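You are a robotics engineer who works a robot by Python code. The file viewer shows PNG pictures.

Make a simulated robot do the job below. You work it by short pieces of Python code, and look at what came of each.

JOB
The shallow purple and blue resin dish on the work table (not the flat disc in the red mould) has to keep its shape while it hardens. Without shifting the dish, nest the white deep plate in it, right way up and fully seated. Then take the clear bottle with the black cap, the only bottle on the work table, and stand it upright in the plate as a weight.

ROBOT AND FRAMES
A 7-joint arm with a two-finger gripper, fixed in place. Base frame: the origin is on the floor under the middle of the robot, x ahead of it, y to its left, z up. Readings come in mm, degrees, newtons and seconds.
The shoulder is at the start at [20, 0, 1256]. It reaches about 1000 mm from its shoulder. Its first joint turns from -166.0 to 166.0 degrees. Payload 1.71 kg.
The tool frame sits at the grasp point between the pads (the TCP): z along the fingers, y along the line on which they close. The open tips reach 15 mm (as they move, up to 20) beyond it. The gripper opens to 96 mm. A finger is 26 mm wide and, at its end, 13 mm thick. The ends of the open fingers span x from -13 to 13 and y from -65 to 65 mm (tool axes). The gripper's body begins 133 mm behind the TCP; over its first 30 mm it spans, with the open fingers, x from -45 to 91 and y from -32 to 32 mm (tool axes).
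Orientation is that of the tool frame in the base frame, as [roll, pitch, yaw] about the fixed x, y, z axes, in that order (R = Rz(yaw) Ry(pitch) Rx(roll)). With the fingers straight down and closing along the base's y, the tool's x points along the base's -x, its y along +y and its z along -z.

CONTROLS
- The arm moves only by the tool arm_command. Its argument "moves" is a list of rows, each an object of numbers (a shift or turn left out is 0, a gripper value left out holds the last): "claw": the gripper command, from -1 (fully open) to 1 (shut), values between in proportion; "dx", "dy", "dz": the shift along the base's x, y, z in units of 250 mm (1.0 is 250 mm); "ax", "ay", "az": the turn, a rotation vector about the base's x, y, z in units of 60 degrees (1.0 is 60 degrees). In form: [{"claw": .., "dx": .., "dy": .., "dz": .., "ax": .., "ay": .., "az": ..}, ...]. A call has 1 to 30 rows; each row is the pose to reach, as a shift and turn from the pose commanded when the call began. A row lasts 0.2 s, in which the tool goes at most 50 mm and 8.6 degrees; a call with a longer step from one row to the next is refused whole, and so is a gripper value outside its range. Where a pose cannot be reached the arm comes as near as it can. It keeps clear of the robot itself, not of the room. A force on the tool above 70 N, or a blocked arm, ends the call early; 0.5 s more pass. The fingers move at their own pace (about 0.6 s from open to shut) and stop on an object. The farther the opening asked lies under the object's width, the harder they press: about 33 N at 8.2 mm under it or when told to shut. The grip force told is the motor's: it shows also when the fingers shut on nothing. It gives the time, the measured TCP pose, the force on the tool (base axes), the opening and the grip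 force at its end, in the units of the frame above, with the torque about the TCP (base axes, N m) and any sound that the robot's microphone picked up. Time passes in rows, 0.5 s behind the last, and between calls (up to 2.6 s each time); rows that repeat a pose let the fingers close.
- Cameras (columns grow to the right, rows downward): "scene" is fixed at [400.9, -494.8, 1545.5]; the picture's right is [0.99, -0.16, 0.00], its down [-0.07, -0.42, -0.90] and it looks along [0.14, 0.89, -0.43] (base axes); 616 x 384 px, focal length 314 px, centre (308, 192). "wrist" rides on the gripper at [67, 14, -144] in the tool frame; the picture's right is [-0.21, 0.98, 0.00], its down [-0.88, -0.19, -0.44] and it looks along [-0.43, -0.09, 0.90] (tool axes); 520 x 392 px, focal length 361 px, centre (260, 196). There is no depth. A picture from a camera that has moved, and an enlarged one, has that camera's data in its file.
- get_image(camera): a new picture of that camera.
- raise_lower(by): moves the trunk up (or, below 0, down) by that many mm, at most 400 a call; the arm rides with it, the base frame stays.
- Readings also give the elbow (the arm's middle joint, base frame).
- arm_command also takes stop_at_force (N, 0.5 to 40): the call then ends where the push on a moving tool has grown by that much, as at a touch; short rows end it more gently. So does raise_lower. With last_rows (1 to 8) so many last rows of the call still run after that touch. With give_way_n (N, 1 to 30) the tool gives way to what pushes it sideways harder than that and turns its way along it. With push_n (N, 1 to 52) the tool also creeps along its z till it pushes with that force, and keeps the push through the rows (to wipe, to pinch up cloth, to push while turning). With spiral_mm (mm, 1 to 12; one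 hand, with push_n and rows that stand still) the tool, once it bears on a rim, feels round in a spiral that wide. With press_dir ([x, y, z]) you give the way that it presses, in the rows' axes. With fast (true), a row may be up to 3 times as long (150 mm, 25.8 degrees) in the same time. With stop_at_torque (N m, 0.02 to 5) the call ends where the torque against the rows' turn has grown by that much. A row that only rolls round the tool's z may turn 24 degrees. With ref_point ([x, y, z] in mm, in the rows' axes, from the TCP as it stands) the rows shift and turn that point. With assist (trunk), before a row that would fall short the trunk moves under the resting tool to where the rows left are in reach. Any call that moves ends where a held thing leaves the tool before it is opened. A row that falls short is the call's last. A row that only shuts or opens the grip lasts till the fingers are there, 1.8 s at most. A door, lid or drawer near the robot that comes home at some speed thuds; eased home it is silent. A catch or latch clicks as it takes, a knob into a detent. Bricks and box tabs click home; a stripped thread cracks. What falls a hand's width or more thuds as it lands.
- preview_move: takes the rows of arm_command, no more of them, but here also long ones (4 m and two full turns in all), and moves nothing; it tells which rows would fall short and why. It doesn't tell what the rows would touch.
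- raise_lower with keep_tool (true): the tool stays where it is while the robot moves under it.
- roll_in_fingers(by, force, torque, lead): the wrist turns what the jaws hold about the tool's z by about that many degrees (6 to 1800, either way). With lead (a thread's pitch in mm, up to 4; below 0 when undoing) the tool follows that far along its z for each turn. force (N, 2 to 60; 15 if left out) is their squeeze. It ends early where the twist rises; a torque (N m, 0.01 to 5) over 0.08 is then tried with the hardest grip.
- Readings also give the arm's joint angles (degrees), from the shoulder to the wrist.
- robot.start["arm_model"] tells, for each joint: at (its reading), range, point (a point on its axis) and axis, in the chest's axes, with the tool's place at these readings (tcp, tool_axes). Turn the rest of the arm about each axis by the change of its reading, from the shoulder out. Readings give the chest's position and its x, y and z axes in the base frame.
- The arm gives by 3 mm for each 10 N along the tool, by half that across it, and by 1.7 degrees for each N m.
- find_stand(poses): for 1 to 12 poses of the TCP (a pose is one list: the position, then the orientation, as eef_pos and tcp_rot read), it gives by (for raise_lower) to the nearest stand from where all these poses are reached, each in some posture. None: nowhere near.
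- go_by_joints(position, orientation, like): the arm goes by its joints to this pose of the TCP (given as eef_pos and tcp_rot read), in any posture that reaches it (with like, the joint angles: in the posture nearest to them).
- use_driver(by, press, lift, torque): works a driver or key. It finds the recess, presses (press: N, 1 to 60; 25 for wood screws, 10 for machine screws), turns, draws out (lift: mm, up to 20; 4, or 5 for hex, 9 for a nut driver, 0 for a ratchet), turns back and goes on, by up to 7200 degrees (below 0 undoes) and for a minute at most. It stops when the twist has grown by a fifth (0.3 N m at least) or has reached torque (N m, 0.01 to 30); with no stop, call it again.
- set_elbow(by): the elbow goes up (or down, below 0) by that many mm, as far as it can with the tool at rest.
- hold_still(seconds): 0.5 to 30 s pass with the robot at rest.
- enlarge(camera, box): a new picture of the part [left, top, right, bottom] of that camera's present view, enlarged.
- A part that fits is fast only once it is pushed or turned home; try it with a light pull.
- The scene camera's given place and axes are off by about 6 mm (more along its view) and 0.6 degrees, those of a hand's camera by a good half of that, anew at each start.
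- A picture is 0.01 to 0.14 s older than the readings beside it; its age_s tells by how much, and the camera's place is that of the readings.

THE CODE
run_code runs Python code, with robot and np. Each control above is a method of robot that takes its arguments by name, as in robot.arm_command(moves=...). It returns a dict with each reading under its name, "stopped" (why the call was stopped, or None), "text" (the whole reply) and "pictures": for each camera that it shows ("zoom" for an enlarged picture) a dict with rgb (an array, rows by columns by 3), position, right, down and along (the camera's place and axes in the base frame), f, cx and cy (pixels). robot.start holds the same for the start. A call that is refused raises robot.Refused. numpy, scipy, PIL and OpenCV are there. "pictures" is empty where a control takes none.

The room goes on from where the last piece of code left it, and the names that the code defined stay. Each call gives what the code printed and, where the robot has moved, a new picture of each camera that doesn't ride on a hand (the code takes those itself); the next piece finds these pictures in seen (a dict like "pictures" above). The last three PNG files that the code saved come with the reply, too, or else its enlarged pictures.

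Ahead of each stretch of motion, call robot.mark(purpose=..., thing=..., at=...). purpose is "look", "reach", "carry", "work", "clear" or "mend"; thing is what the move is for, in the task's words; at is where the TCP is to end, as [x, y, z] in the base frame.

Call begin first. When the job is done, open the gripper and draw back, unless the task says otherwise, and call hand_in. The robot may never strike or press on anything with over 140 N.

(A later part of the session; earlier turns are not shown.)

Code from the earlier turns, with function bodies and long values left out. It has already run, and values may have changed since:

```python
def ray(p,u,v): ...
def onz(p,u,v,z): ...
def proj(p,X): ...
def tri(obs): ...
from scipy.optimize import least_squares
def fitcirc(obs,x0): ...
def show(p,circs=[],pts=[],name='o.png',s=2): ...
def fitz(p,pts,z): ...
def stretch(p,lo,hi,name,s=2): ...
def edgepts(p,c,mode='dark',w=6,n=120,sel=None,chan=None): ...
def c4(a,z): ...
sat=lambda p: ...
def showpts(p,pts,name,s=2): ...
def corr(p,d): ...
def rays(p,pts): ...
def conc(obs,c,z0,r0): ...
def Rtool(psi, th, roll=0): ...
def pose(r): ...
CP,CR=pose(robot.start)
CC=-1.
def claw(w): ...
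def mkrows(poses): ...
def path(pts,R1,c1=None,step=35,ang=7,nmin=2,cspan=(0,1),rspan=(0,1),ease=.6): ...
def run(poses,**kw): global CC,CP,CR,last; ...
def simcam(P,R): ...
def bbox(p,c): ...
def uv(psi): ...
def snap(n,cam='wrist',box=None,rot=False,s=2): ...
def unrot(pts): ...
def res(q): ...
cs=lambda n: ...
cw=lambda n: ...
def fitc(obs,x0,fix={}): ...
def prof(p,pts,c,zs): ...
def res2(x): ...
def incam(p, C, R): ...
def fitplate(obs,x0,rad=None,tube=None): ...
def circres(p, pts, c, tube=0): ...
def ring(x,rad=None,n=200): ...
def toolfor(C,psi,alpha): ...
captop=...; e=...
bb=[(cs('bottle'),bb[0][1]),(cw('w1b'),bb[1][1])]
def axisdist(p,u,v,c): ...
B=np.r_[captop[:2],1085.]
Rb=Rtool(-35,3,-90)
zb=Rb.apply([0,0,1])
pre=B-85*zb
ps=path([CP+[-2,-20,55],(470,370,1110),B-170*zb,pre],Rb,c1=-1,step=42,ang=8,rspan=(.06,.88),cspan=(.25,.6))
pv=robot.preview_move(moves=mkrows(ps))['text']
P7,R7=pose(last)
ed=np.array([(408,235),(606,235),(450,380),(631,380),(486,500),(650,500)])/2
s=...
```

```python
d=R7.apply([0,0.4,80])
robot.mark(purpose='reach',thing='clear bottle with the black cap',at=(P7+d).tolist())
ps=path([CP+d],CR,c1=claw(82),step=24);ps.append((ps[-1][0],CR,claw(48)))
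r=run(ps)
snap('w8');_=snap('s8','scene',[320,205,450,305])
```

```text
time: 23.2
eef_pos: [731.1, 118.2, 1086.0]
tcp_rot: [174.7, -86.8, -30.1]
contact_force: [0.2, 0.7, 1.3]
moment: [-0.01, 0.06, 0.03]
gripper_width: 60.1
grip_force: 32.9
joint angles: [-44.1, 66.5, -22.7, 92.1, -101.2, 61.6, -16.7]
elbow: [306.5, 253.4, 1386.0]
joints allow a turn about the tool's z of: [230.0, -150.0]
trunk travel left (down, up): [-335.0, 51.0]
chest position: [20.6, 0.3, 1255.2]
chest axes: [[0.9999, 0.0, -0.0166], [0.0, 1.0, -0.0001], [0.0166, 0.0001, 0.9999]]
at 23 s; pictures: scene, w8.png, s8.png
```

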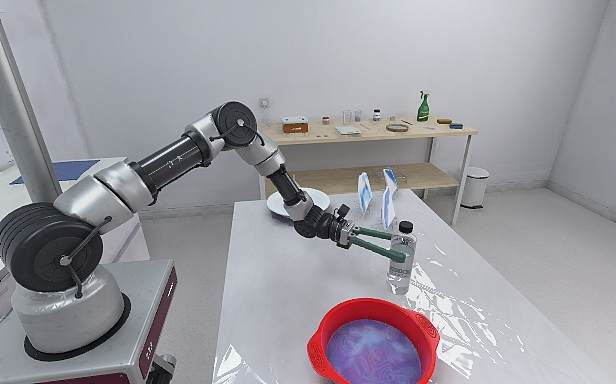

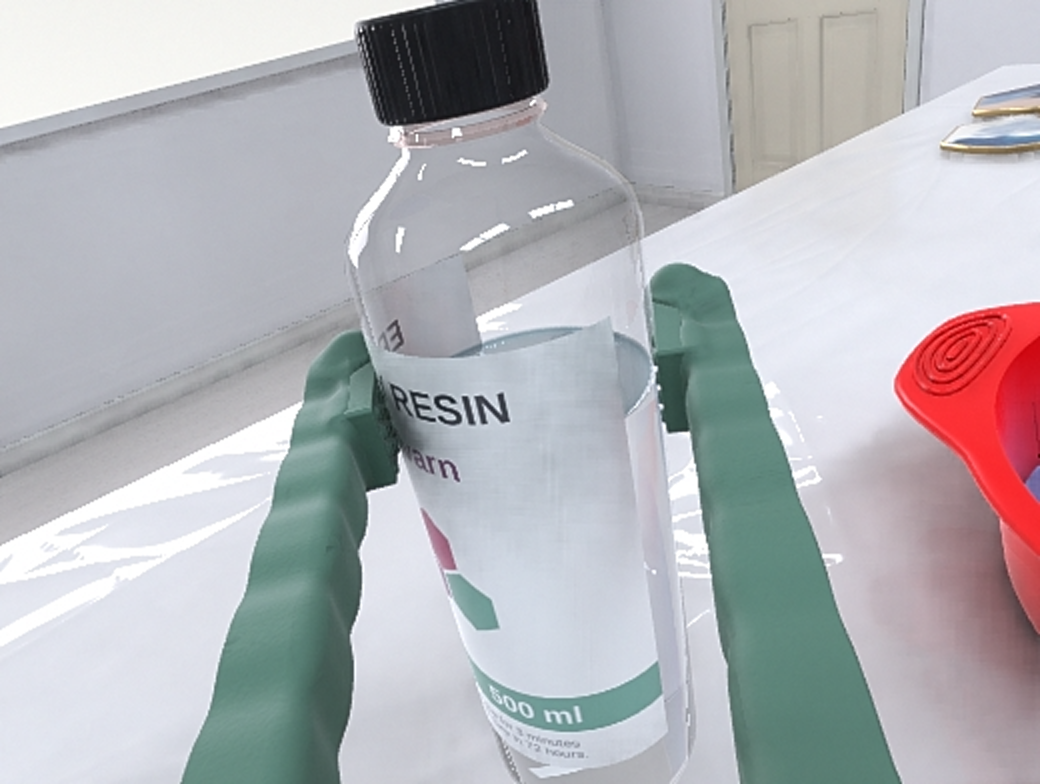

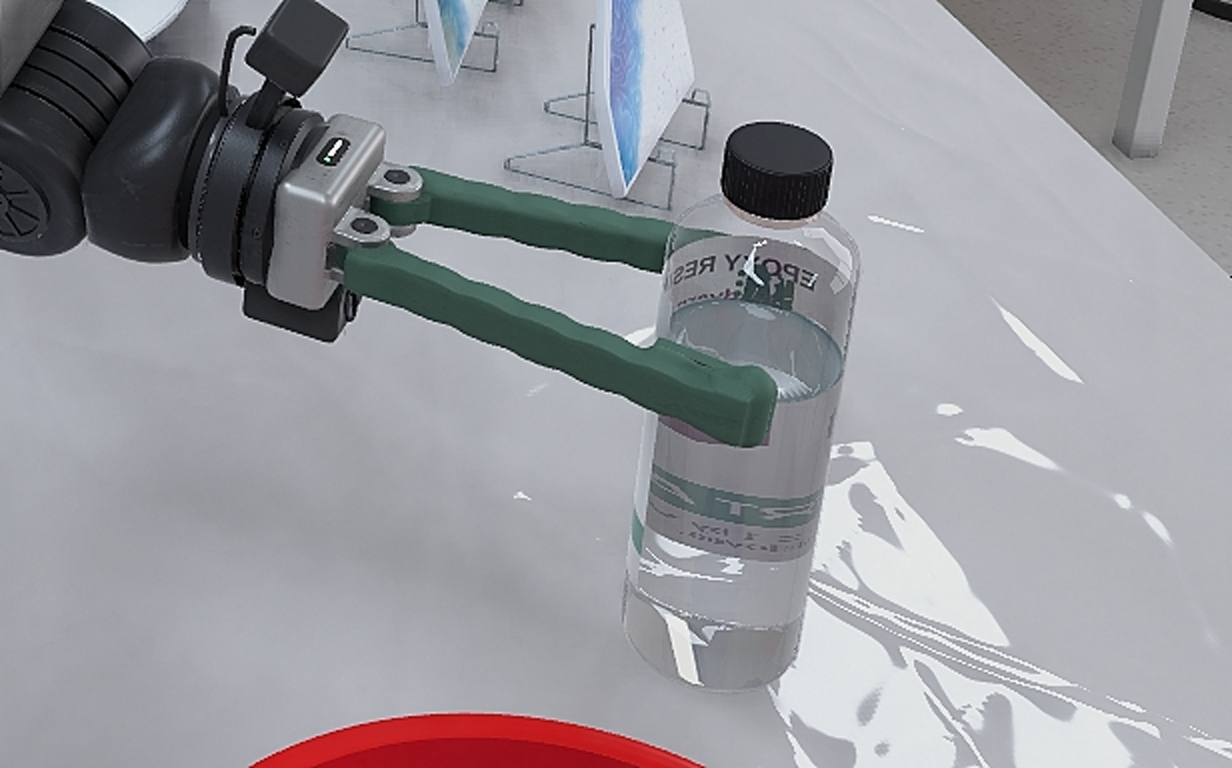

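```python
P8,R8=pose(last);zc=CP[2]
Rq=Rtool(8,3,-90);Q=np.r_[np.array([534.5,610])-5*uv(8)[:2],zc+9]
ps=path([CP+[-6,10,45],(650,300,zc+85),np.r_[Q[:2]+[14,-45],zc+78],Q+[0,0,22]],Rq,step=38,rspan=(.08,.92))
for P,R,c in ps:print(P.round(),round(P[2]-zc+955),round(np.hypot(*(P[:2]-[533,609]))))
pv=robot.preview_move(moves=mkrows(ps))['text'];print(len(ps),pv)
if 'every row' in pv:
    robot.mark(purpose='carry',thing='clear bottle with the black cap',at=Q.tolist())
    r=run(ps)
    snap('w9');_=snap('s9','scene',[240,135,360,228])
```

```text
[ 733.  120. 1099.] 969 528
[ 731.  123. 1116.] 986 525
[ 728.  128. 1130.] 1000 519
[ 724.  137. 1138.] 1008 509
[ 716.  153. 1146.] 1016 492
[ 705.  175. 1154.] 1024 467
[ 692.  204. 1161.] 1030 435
[ 677.  237. 1166.] 1036 399
[ 662.  272. 1169.] 1039 361
[ 648.  304. 1170.] 1040 326
[ 634.  336. 1170.] 1040 291
[ 620.  370. 1170.] 1040 255
[ 606.  403. 1170.] 1039 218
[ 592.  436. 1169.] 1039 183
[ 580.  468. 1168.] 1038 149
[ 568.  496. 1167.] 1037 118
[ 559.  522. 1166.] 1036 90
[ 550.  545. 1165.] 1034 66
[ 544.  564. 1163.] 1033 46
[ 539.  580. 1155.] 1025 30
[ 535.  592. 1141.] 1011 17
[ 532.  602. 1127.] 997 7
[ 530.  609. 1116.] 986 3
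23 every row is in reach
time: 25.1
eef_pos: [696.8, 195.4, 1158.3]
tcp_rot: [178.9, -86.6, -26.2]
contact_force: [0.4, -1.1, -0.2]
moment: [-0.03, -0.03, 0.0]
gripper_width: 47.9
grip_force: 0.1
joint angles: [-51.8, 55.9, -22.4, 100.1, -104.3, 61.7, -18.8]
elbow: [249.1, 272.1, 1452.7]
joints allow a turn about the tool's z of: [200.0, -150.0]
trunk travel left (down, up): [-335.0, 51.0]
chest position: [21.1, -0.0, 1255.2]
chest axes: [[0.9999, 0.0, -0.017], [0.0, 1.0, 0.0001], [0.017, -0.0001, 0.9999]]
stopped in row 7: the held thing left the tool; the commanded pose is now the measured one
at 25 s; pictures: scene, w9.png, s9.png
```

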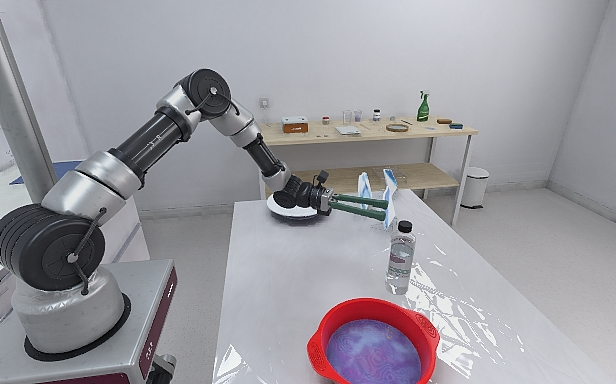

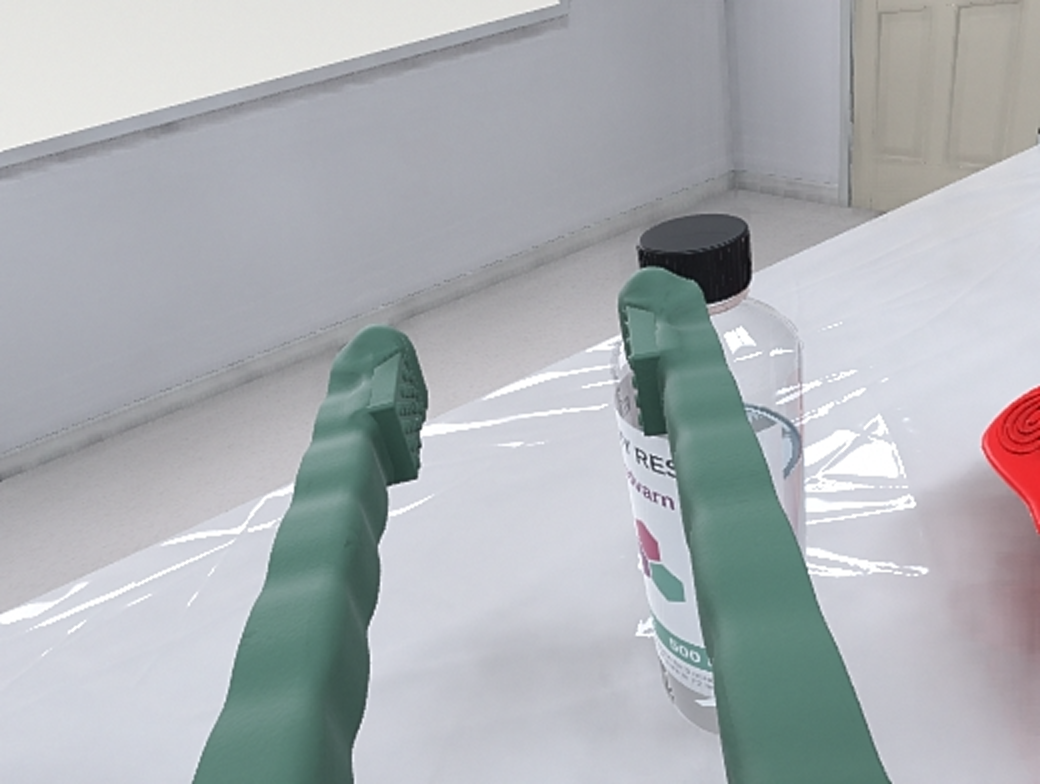

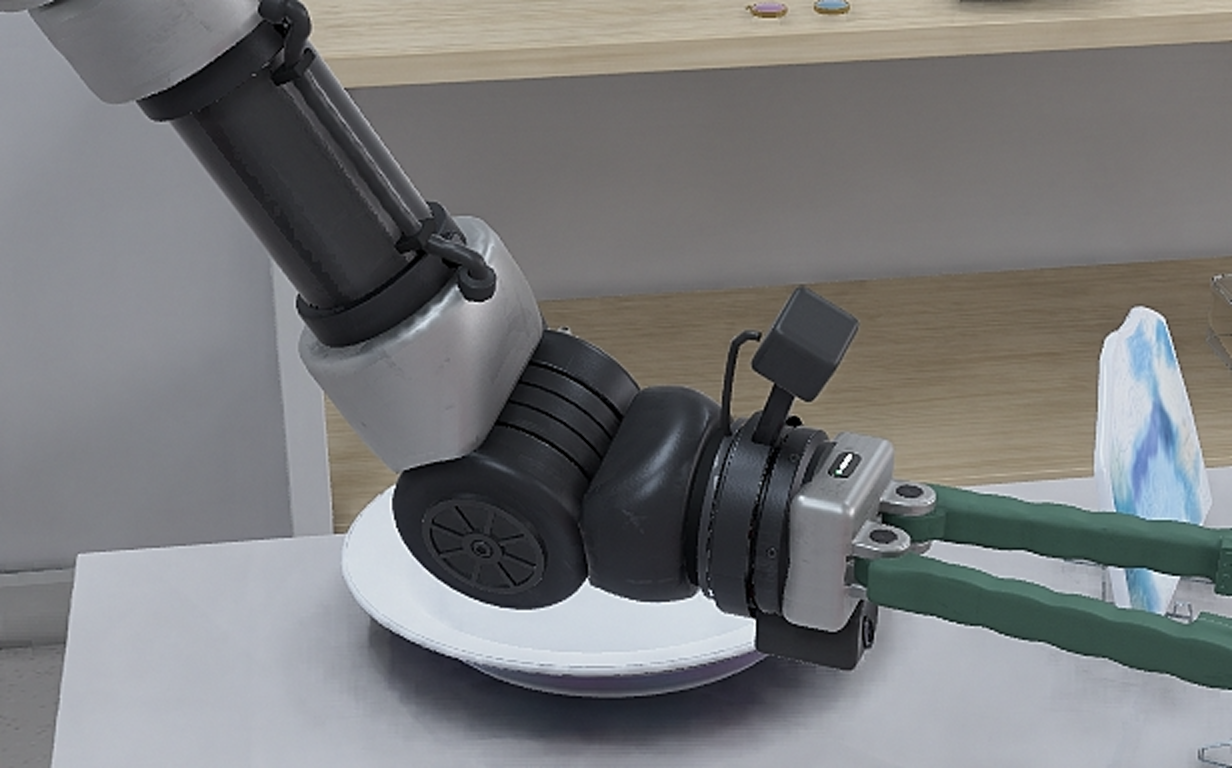

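```python
P9,R9=pose(last)
snap('s9b','scene',[365,210,440,305]);snap('w9b','wrist',[280,95,430,380]);_=snap('s9g','scene',[325,180,400,230])
print(tri([(cs('s9b'),638/2,113/2),(cw('w9'),695/2,233/2)]))
```

```text
(array([ 733.92,  113.2 , 1158.41]), [array([-0.5,  0.8]), array([-0.6, -0.8])])
at 25 s; pictures: s9b.png, w9b.png, s9g.png
```

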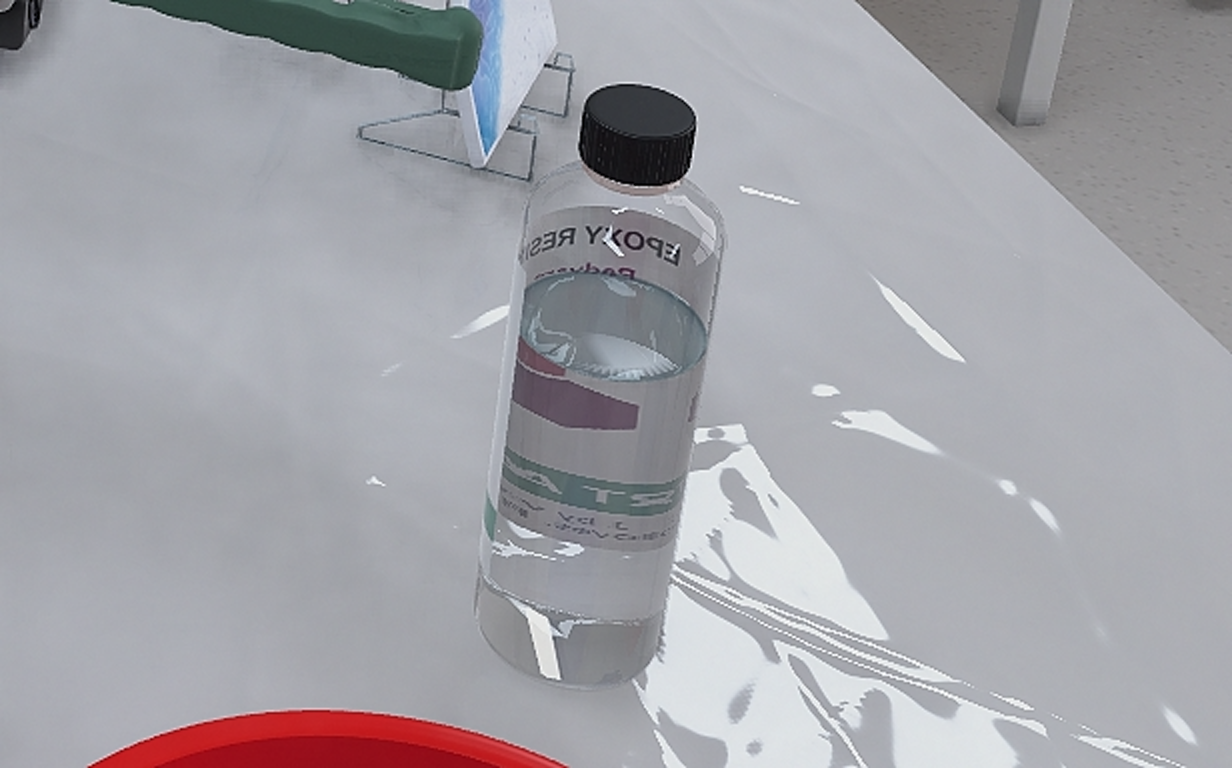

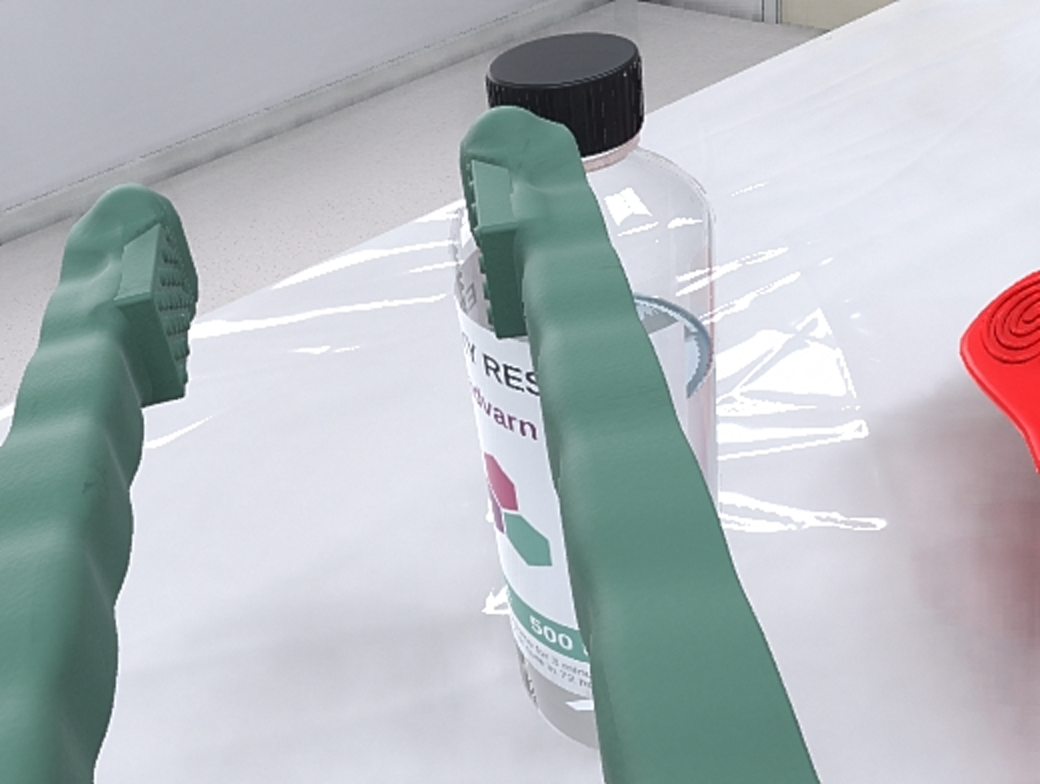

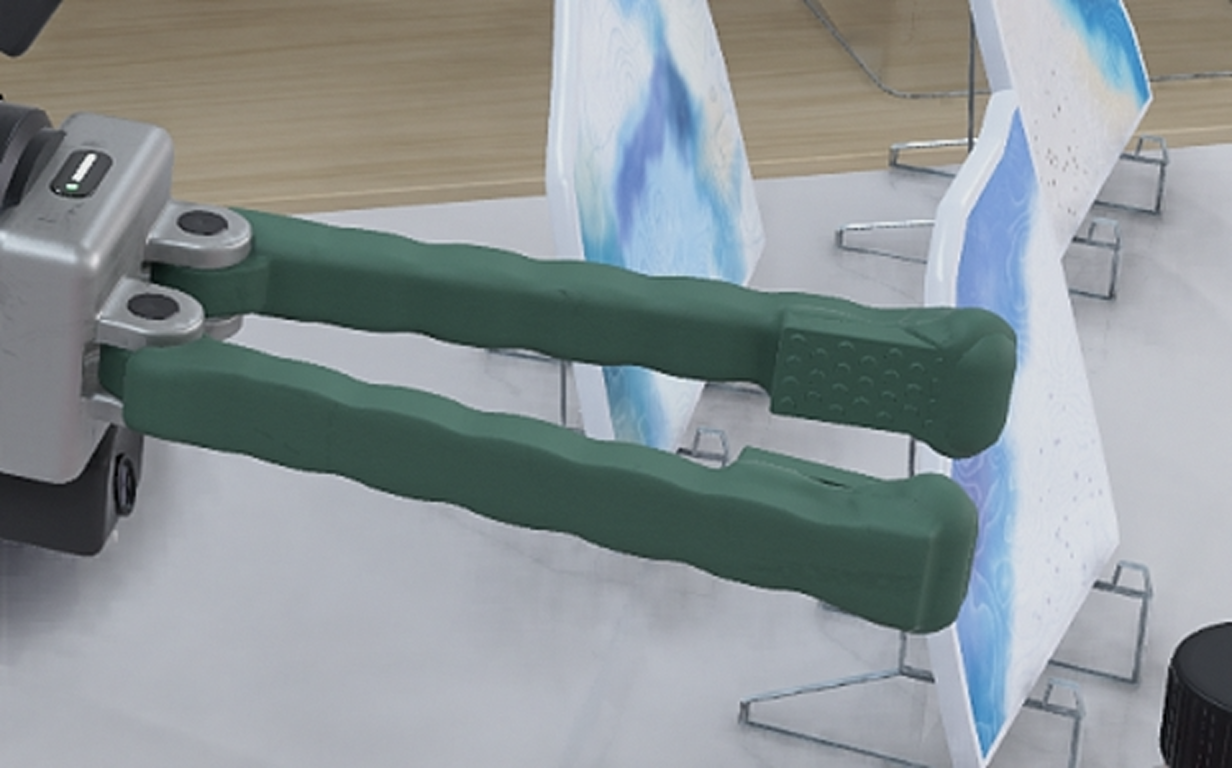

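```python
def bottle_in_tool(n,P,R,ed):
    p=incam(cw(n),P,R)
    def f(x):
        a=np.array([1,x[2],x[3]]);c=np.array([0,x[0],x[1]]);o,d=rays(p,np.array(ed)/2)
        nn=np.cross(d,a);nn/=np.linalg.norm(nn,axis=1)[:,None];return abs(nn@(c-o))-30.1
    s=least_squares(f,[0,0,0,0]);return s.x[:2],np.degrees(s.x[2:]),s.fun
print(bottle_in_tool('w8',P8,R8,[(349,280),(643,240),(428,540),(674,520),(472,665),(690,680)]))
B2=np.array([734.,114.5,1066]);Rb=Rtool(-38,2,-90);zb=Rb.apply([0,0,1]);G2=B2+11*zb
ps=path([B2-80*zb+[2,6,40],B2-62*zb+[0,0,3],G2],Rb,c1=claw(92),step=26,rspan=(0,.45),cspan=(.08,.3))
for P,R,c in ps:
    w=48*(1-c);t=[P+R.apply([0,sg*(w/2+7),12]) for sg in(-1,1)]
    print(P.round(),round(w),[round(np.hypot(*(x[:2]-B2[:2]))-37) for x in t])
pv=robot.preview_move(moves=mkrows(ps))['text'];print(len(ps),pv)
```

```text
(array([2.67, 4.67]), array([ 1.8 , -2.85]), array([-0.25, -0.08,  0.6 ,  0.17, -0.36, -0.1 ]))
[ 691.  192. 1152.] 48 [63, 28]
[ 683.  186. 1141.] 56 [62, 31]
[ 676.  179. 1128.] 75 [62, 37]
[ 673.  171. 1112.] 92 [59, 45]
[ 676.  163. 1091.] 92 [48, 44]
[ 683.  155. 1072.] 92 [38, 37]
[ 693.  144. 1069.] 92 [27, 30]
[ 707.  133. 1067.] 92 [18, 22]
[ 721.  123. 1066.] 92 [15, 18]
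[ 733.  114. 1066.] 92 [17, 18]
[ 743.  108. 1066.] 92 [21, 21]
11 every row is in reach
at 25 s; pictures: scene
```

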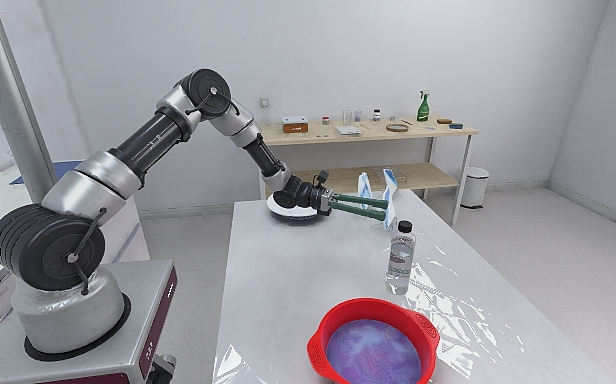

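```python
robot.mark(purpose='mend',thing='clear bottle with the black cap',at=G2.tolist())
r=run(ps)
snap('w10');_=snap('s10','scene',[365,210,440,305])
```

```text
time: 27.8
eef_pos: [743.5, 108.3, 1063.9]
tcp_rot: [-174.9, -88.2, -43.0]
contact_force: [-0.1, -0.4, 0.5]
moment: [-0.01, 0.02, -0.02]
gripper_width: 92.2
grip_force: 0.1
joint angles: [-42.9, 71.2, -23.3, 86.0, -97.2, 62.5, -18.6]
elbow: [323.3, 256.1, 1351.9]
joints allow a turn about the tool's z of: [200.0, -150.0]
trunk travel left (down, up): [-335.0, 51.0]
chest position: [20.6, 0.3, 1255.2]
chest axes: [[0.9999, 0.0, -0.0166], [0.0, 1.0, -0.0001], [0.0166, 0.0001, 0.9999]]
at 28 s; pictures: scene, w10.png, s10.png
```

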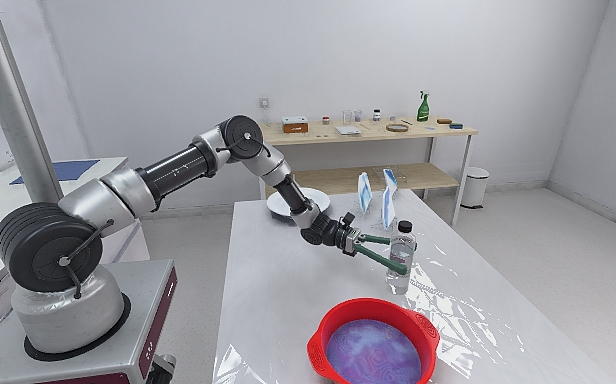

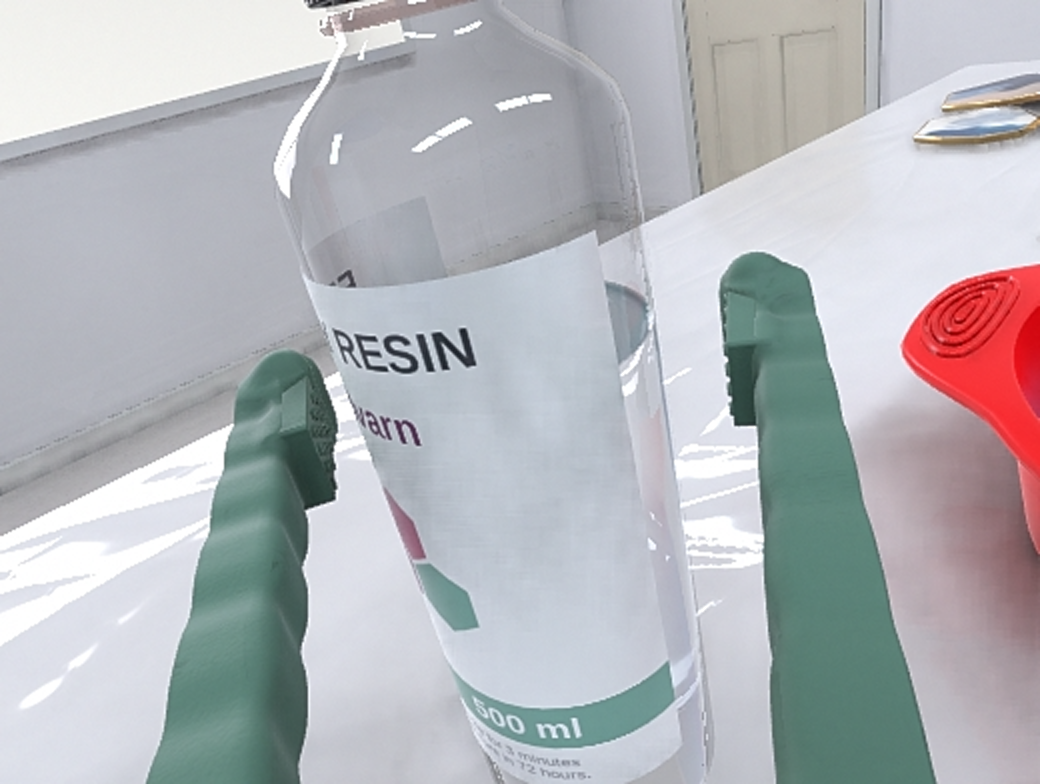

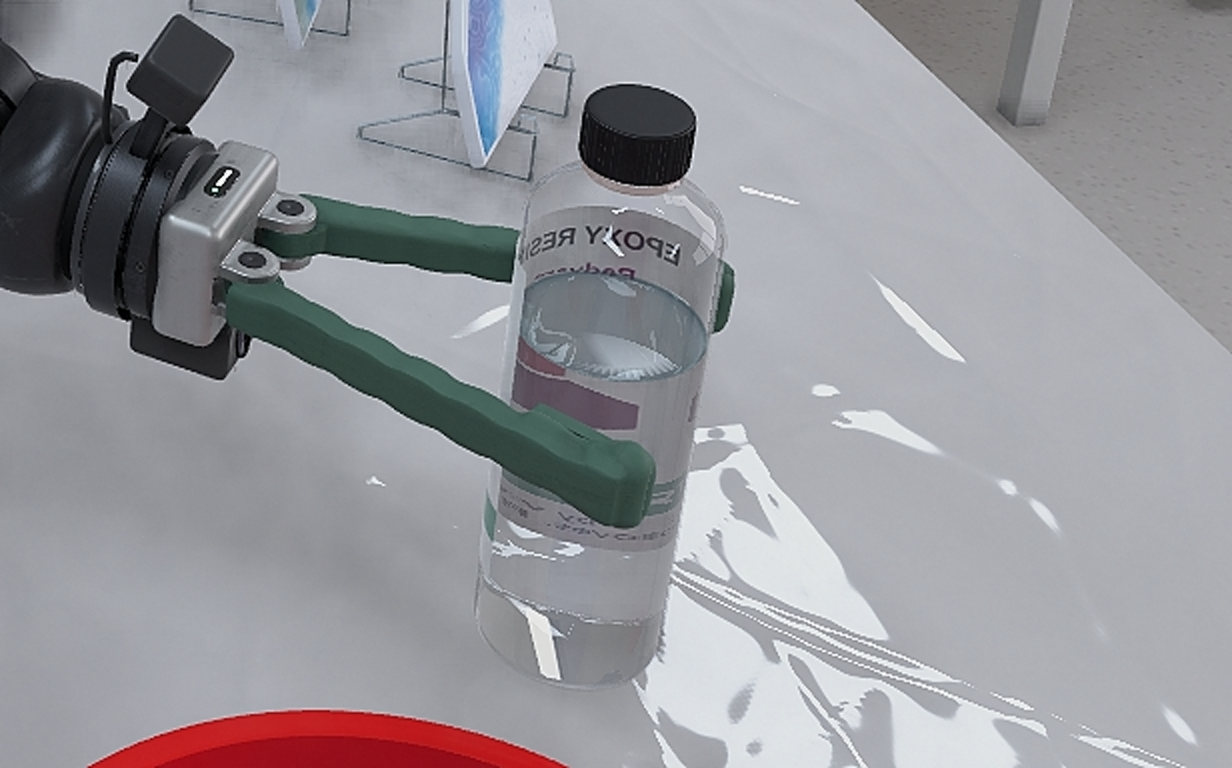

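```python
P10,R10=pose(last)
b=bottle_in_tool('w10',P10,R10,[(298,260),(643,230),(385,495),(680,480),(455,678),(705,660)]);print(b)
dy=float(np.clip(b[0][0]-1.5,-4,4))
robot.mark(purpose='mend',thing='clear bottle with the black cap',at=(CP+[0,0,10]).tolist())
Pc=CP+R10.apply([0,dy,0]);zc=Pc[2]
r=run([(Pc,CR,claw(80)),(Pc,CR,1.0),(Pc+[0,0,4],CR,1.0),(Pc+[0,0,10],CR,1.0)])
snap('w11');_=snap('s11','scene',[365,210,440,305])
```

```text
(array([  1.65, -13.97]), array([-0.12, -1.31]), array([-0.08, -0.06,  0.15,  0.13, -0.07, -0.06]))
time: 30.2
eef_pos: [740.8, 107.5, 1076.2]
tcp_rot: [-178.1, -88.1, -39.9]
contact_force: [-0.4, 0.3, -3.8]
moment: [-0.03, -0.05, 0.02]
gripper_width: 65.9
grip_force: 32.3
joint angles: [-43.2, 69.6, -23.6, 87.7, -97.7, 62.1, -18.6]
elbow: [311.7, 255.7, 1363.4]
joints allow a turn about the tool's z of: [200.0, -150.0]
trunk travel left (down, up): [-335.0, 51.0]
chest position: [21.1, 0.3, 1255.2]
chest axes: [[0.9999, 0.0, -0.017], [0.0, 1.0, -0.0001], [0.017, 0.0001, 0.9999]]
at 30 s; pictures: scene, w11.png, s11.png
```

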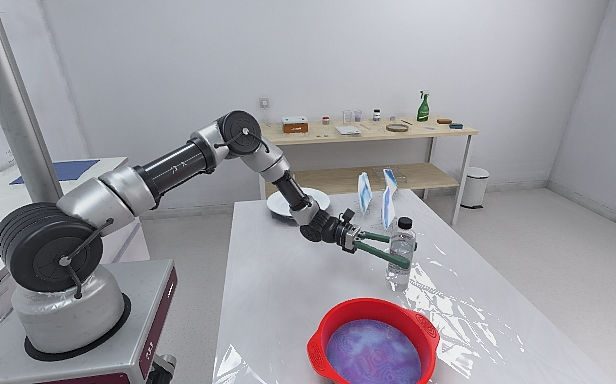

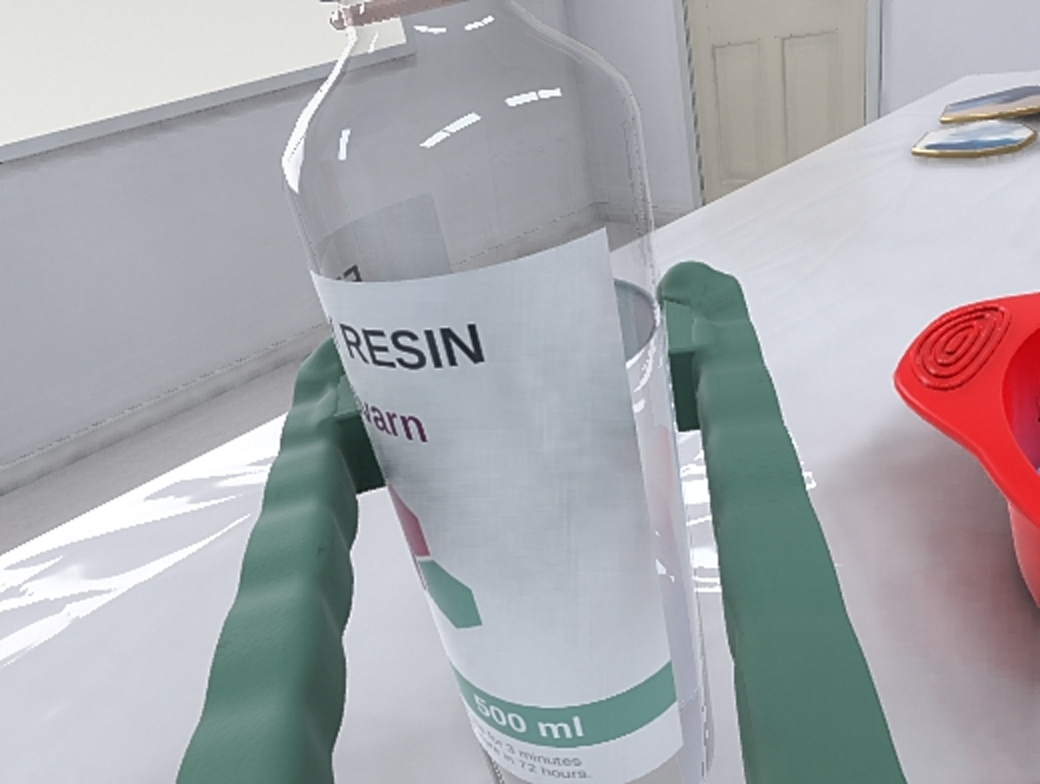

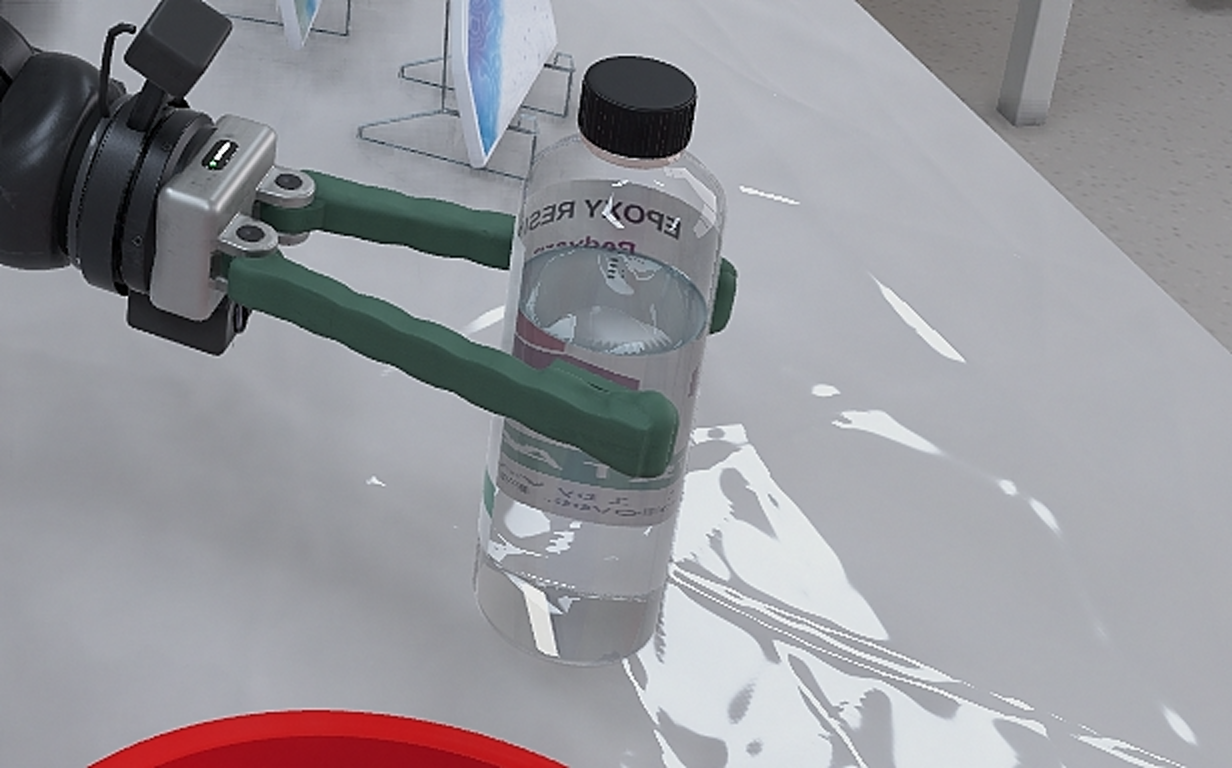

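```python
Rq=Rtool(8,2,-90);Q=np.r_[np.array([534.,610])+14*uv(8)[:2],zc+9]
robot.mark(purpose='carry',thing='clear bottle with the black cap',at=Q.tolist())
r=run(path([(690,235,zc+22),(630,385,zc+32)],Rtool(-14,2,-90),step=36))
snap('w12');_=snap('s12','scene',[270,150,400,260])
```

```text
time: 33.0
eef_pos: [631.5, 384.5, 1098.5]
tcp_rot: [175.7, -88.1, -9.4]
contact_force: [0.7, -0.7, -4.9]
moment: [-0.03, -0.06, 0.05]
gripper_width: 65.9
grip_force: 32.6
joint angles: [-63.7, 65.3, -17.2, 90.0, -101.9, 67.0, -20.6]
elbow: [200.6, 338.2, 1389.8]
joints allow a turn about the tool's z of: [200.0, -150.0]
trunk travel left (down, up): [-335.0, 51.0]
chest position: [21.5, 1.5, 1255.9]
chest axes: [[0.9999, 0.0, -0.017], [0.0, 1.0, 0.0], [0.017, 0.0, 0.9999]]
at 33 s; pictures: scene, w12.png, s12.png
```

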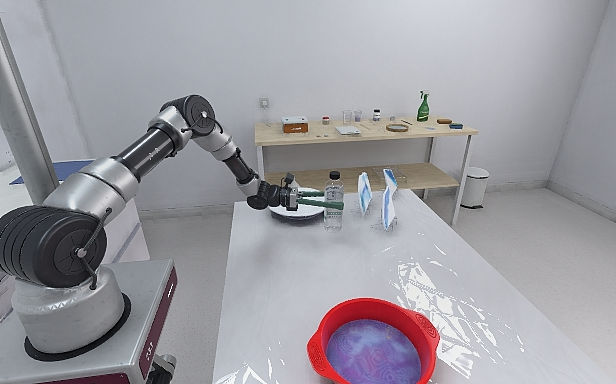

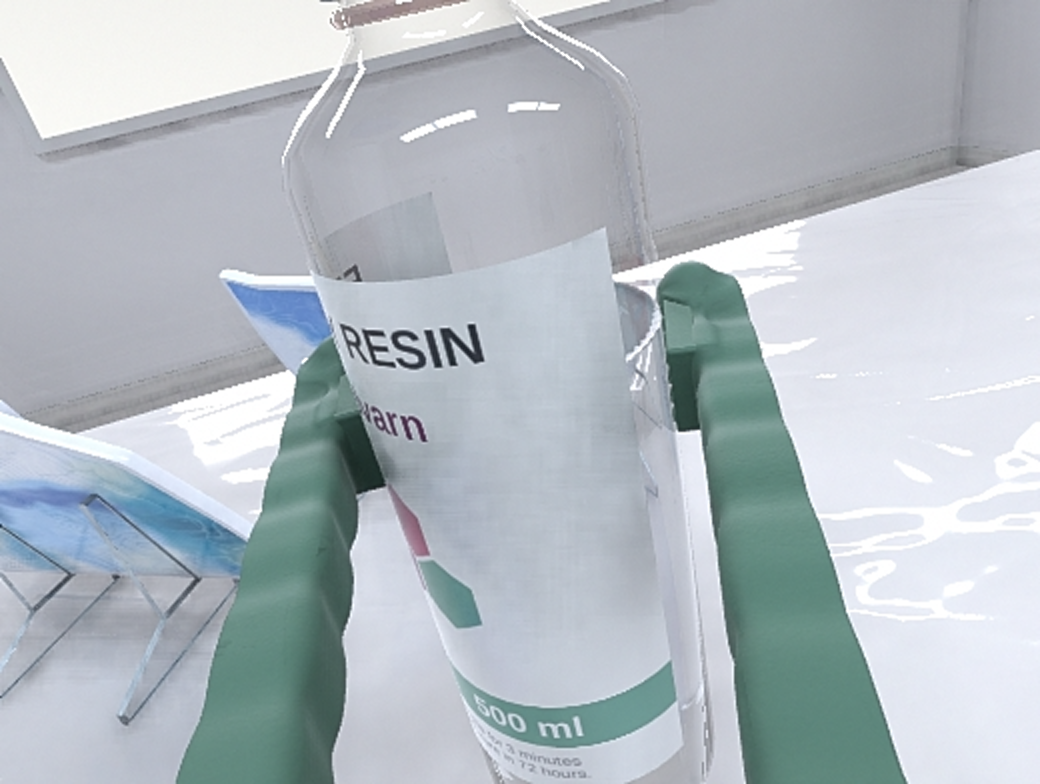

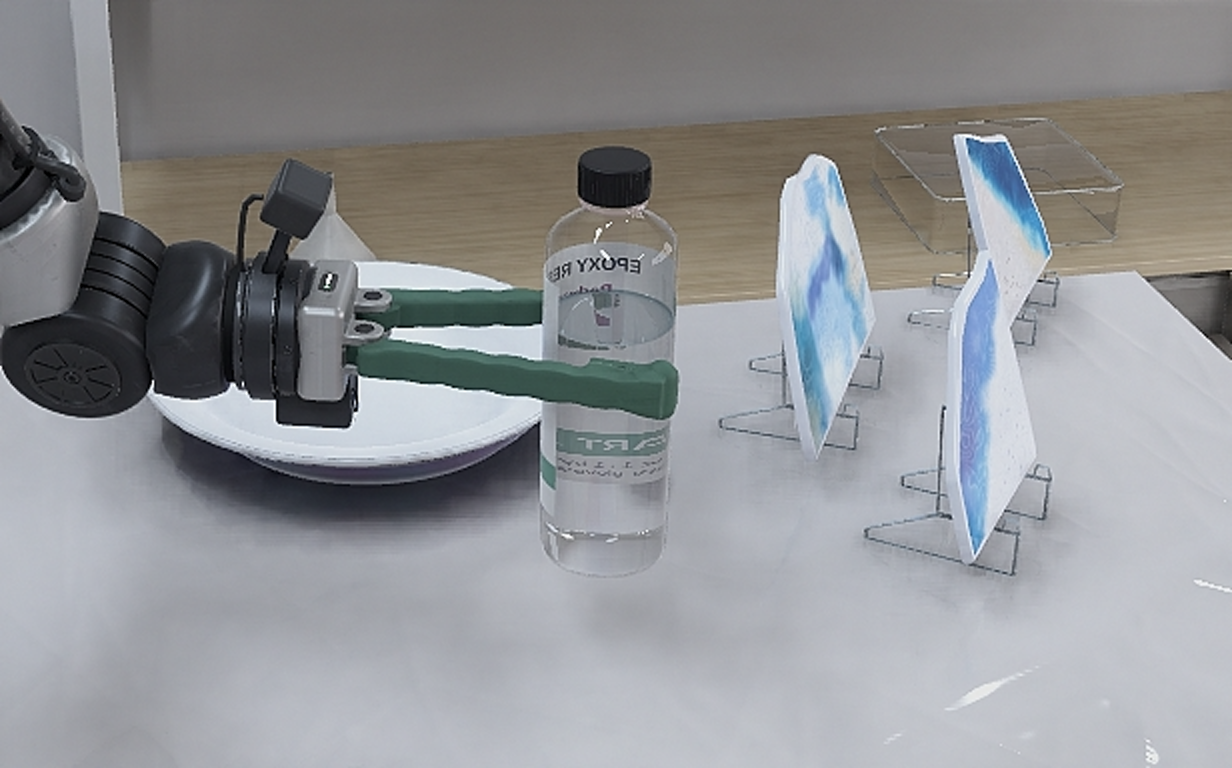

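```python
ps=path([(615,432,zc+66),(572,555,zc+68),Q+[0,0,18]],Rq,step=30)
for P,R,c in ps:
    b=P+R.apply([0,0,-14]);print(P.round(),round(P[2]-zc),round(np.hypot(*(b[:2]-[533,609]))))
pv=robot.preview_move(moves=mkrows(ps))['text'];print(len(ps),pv)
ok=all(P[2]-zc>55 for P,R,c in ps if 50<np.hypot(*((P+R.apply([0,0,-14]))[:2]-[533,609]))<175)
if 'every row' in pv and ok:
    r=run(ps)
    snap('w13');_=snap('s13','scene',[240,135,360,228])
```

```text
[ 628.  393. 1106.] 40 228
[ 624.  404. 1117.] 51 216
[ 619.  419. 1128.] 62 201
[ 613.  438. 1132.] 66 182
[ 605.  461. 1133.] 67 158
[ 596.  487. 1133.] 67 131
[ 587.  514. 1133.] 68 103
[ 578.  540. 1134.] 68 76
[ 570.  561. 1133.] 67 53
[ 562.  579. 1124.] 59 35
[ 556.  594. 1112.] 46 19
[ 551.  605. 1101.] 35 8
[ 548.  612. 1093.] 27 1
13 every row is in reach
time: 36.1
eef_pos: [546.1, 611.2, 1093.6]
tcp_rot: [177.4, -88.2, 10.5]
contact_force: [0.5, 0.1, -4.5]
moment: [0.03, -0.11, 0.0]
gripper_width: 65.9
grip_force: 32.9
joint angles: [-73.7, 71.8, -13.8, 71.5, -106.5, 62.6, -30.2]
elbow: [138.9, 372.8, 1345.8]
joints allow a turn about the tool's z of: [230.0, -140.0]
trunk travel left (down, up): [-335.0, 51.0]
chest position: [21.4, 1.8, 1255.9]
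chest axes: [[0.9999, 0.0, -0.0169], [0.0, 1.0, -0.0003], [0.0169, 0.0003, 0.9999]]
at 36 s; pictures: scene, w13.png, s13.png
```

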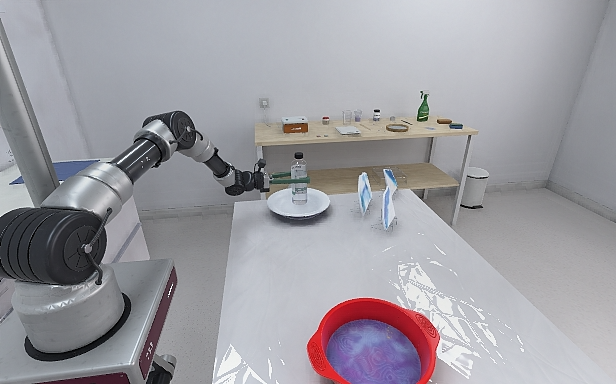

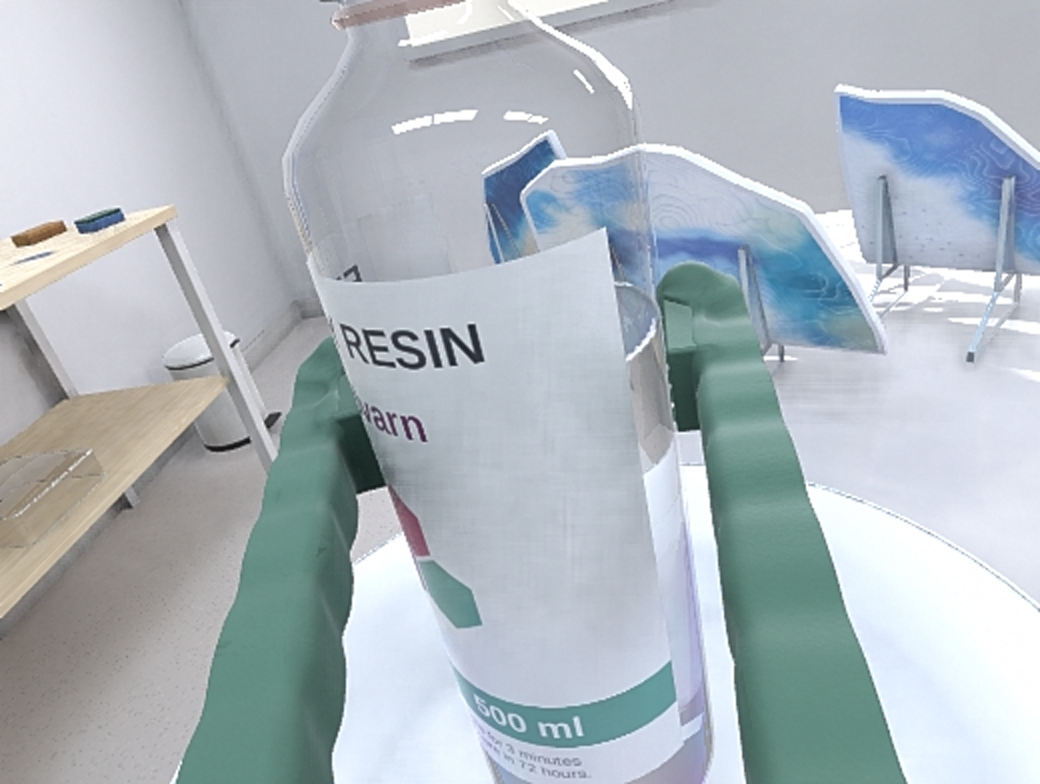

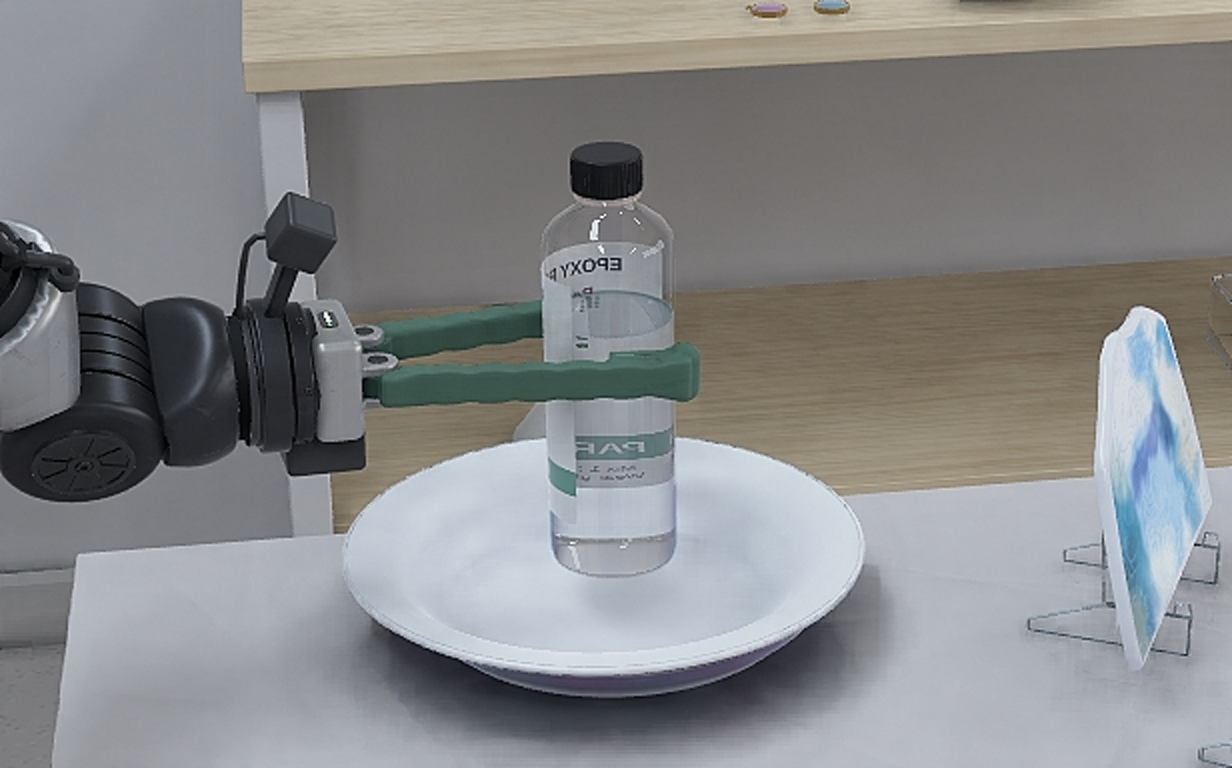

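```python
r=run([(CP-[0,0,d],CR,CC) for d in(4,9,13,15,16.5,18,19.5,21,22.5,24,25.5,27)],stop_at_force=3.5)
snap('w14');_=snap('s14','scene',[240,135,360,228])
```

```text
time: 38.8
eef_pos: [547.3, 611.6, 1072.7]
tcp_rot: [176.6, -88.1, 11.3]
contact_force: [-0.1, 0.2, -2.2]
moment: [-0.02, -0.02, -0.01]
gripper_width: 65.9
grip_force: 32.4
joint angles: [-73.5, 74.4, -13.8, 69.7, -106.3, 62.9, -29.6]
elbow: [141.0, 380.2, 1329.4]
joints allow a turn about the tool's z of: [210.0, -140.0]
trunk travel left (down, up): [-335.0, 51.0]
chest position: [21.1, 1.7, 1255.9]
chest axes: [[0.9999, 0.0, -0.0167], [0.0, 1.0, -0.0002], [0.0167, 0.0002, 0.9999]]
stopped in row 11: the force on the tool changed by as much as was asked; the commanded pose now lies on the row's line, as far along as the tool got
at 39 s; pictures: scene, w14.png, s14.png
```

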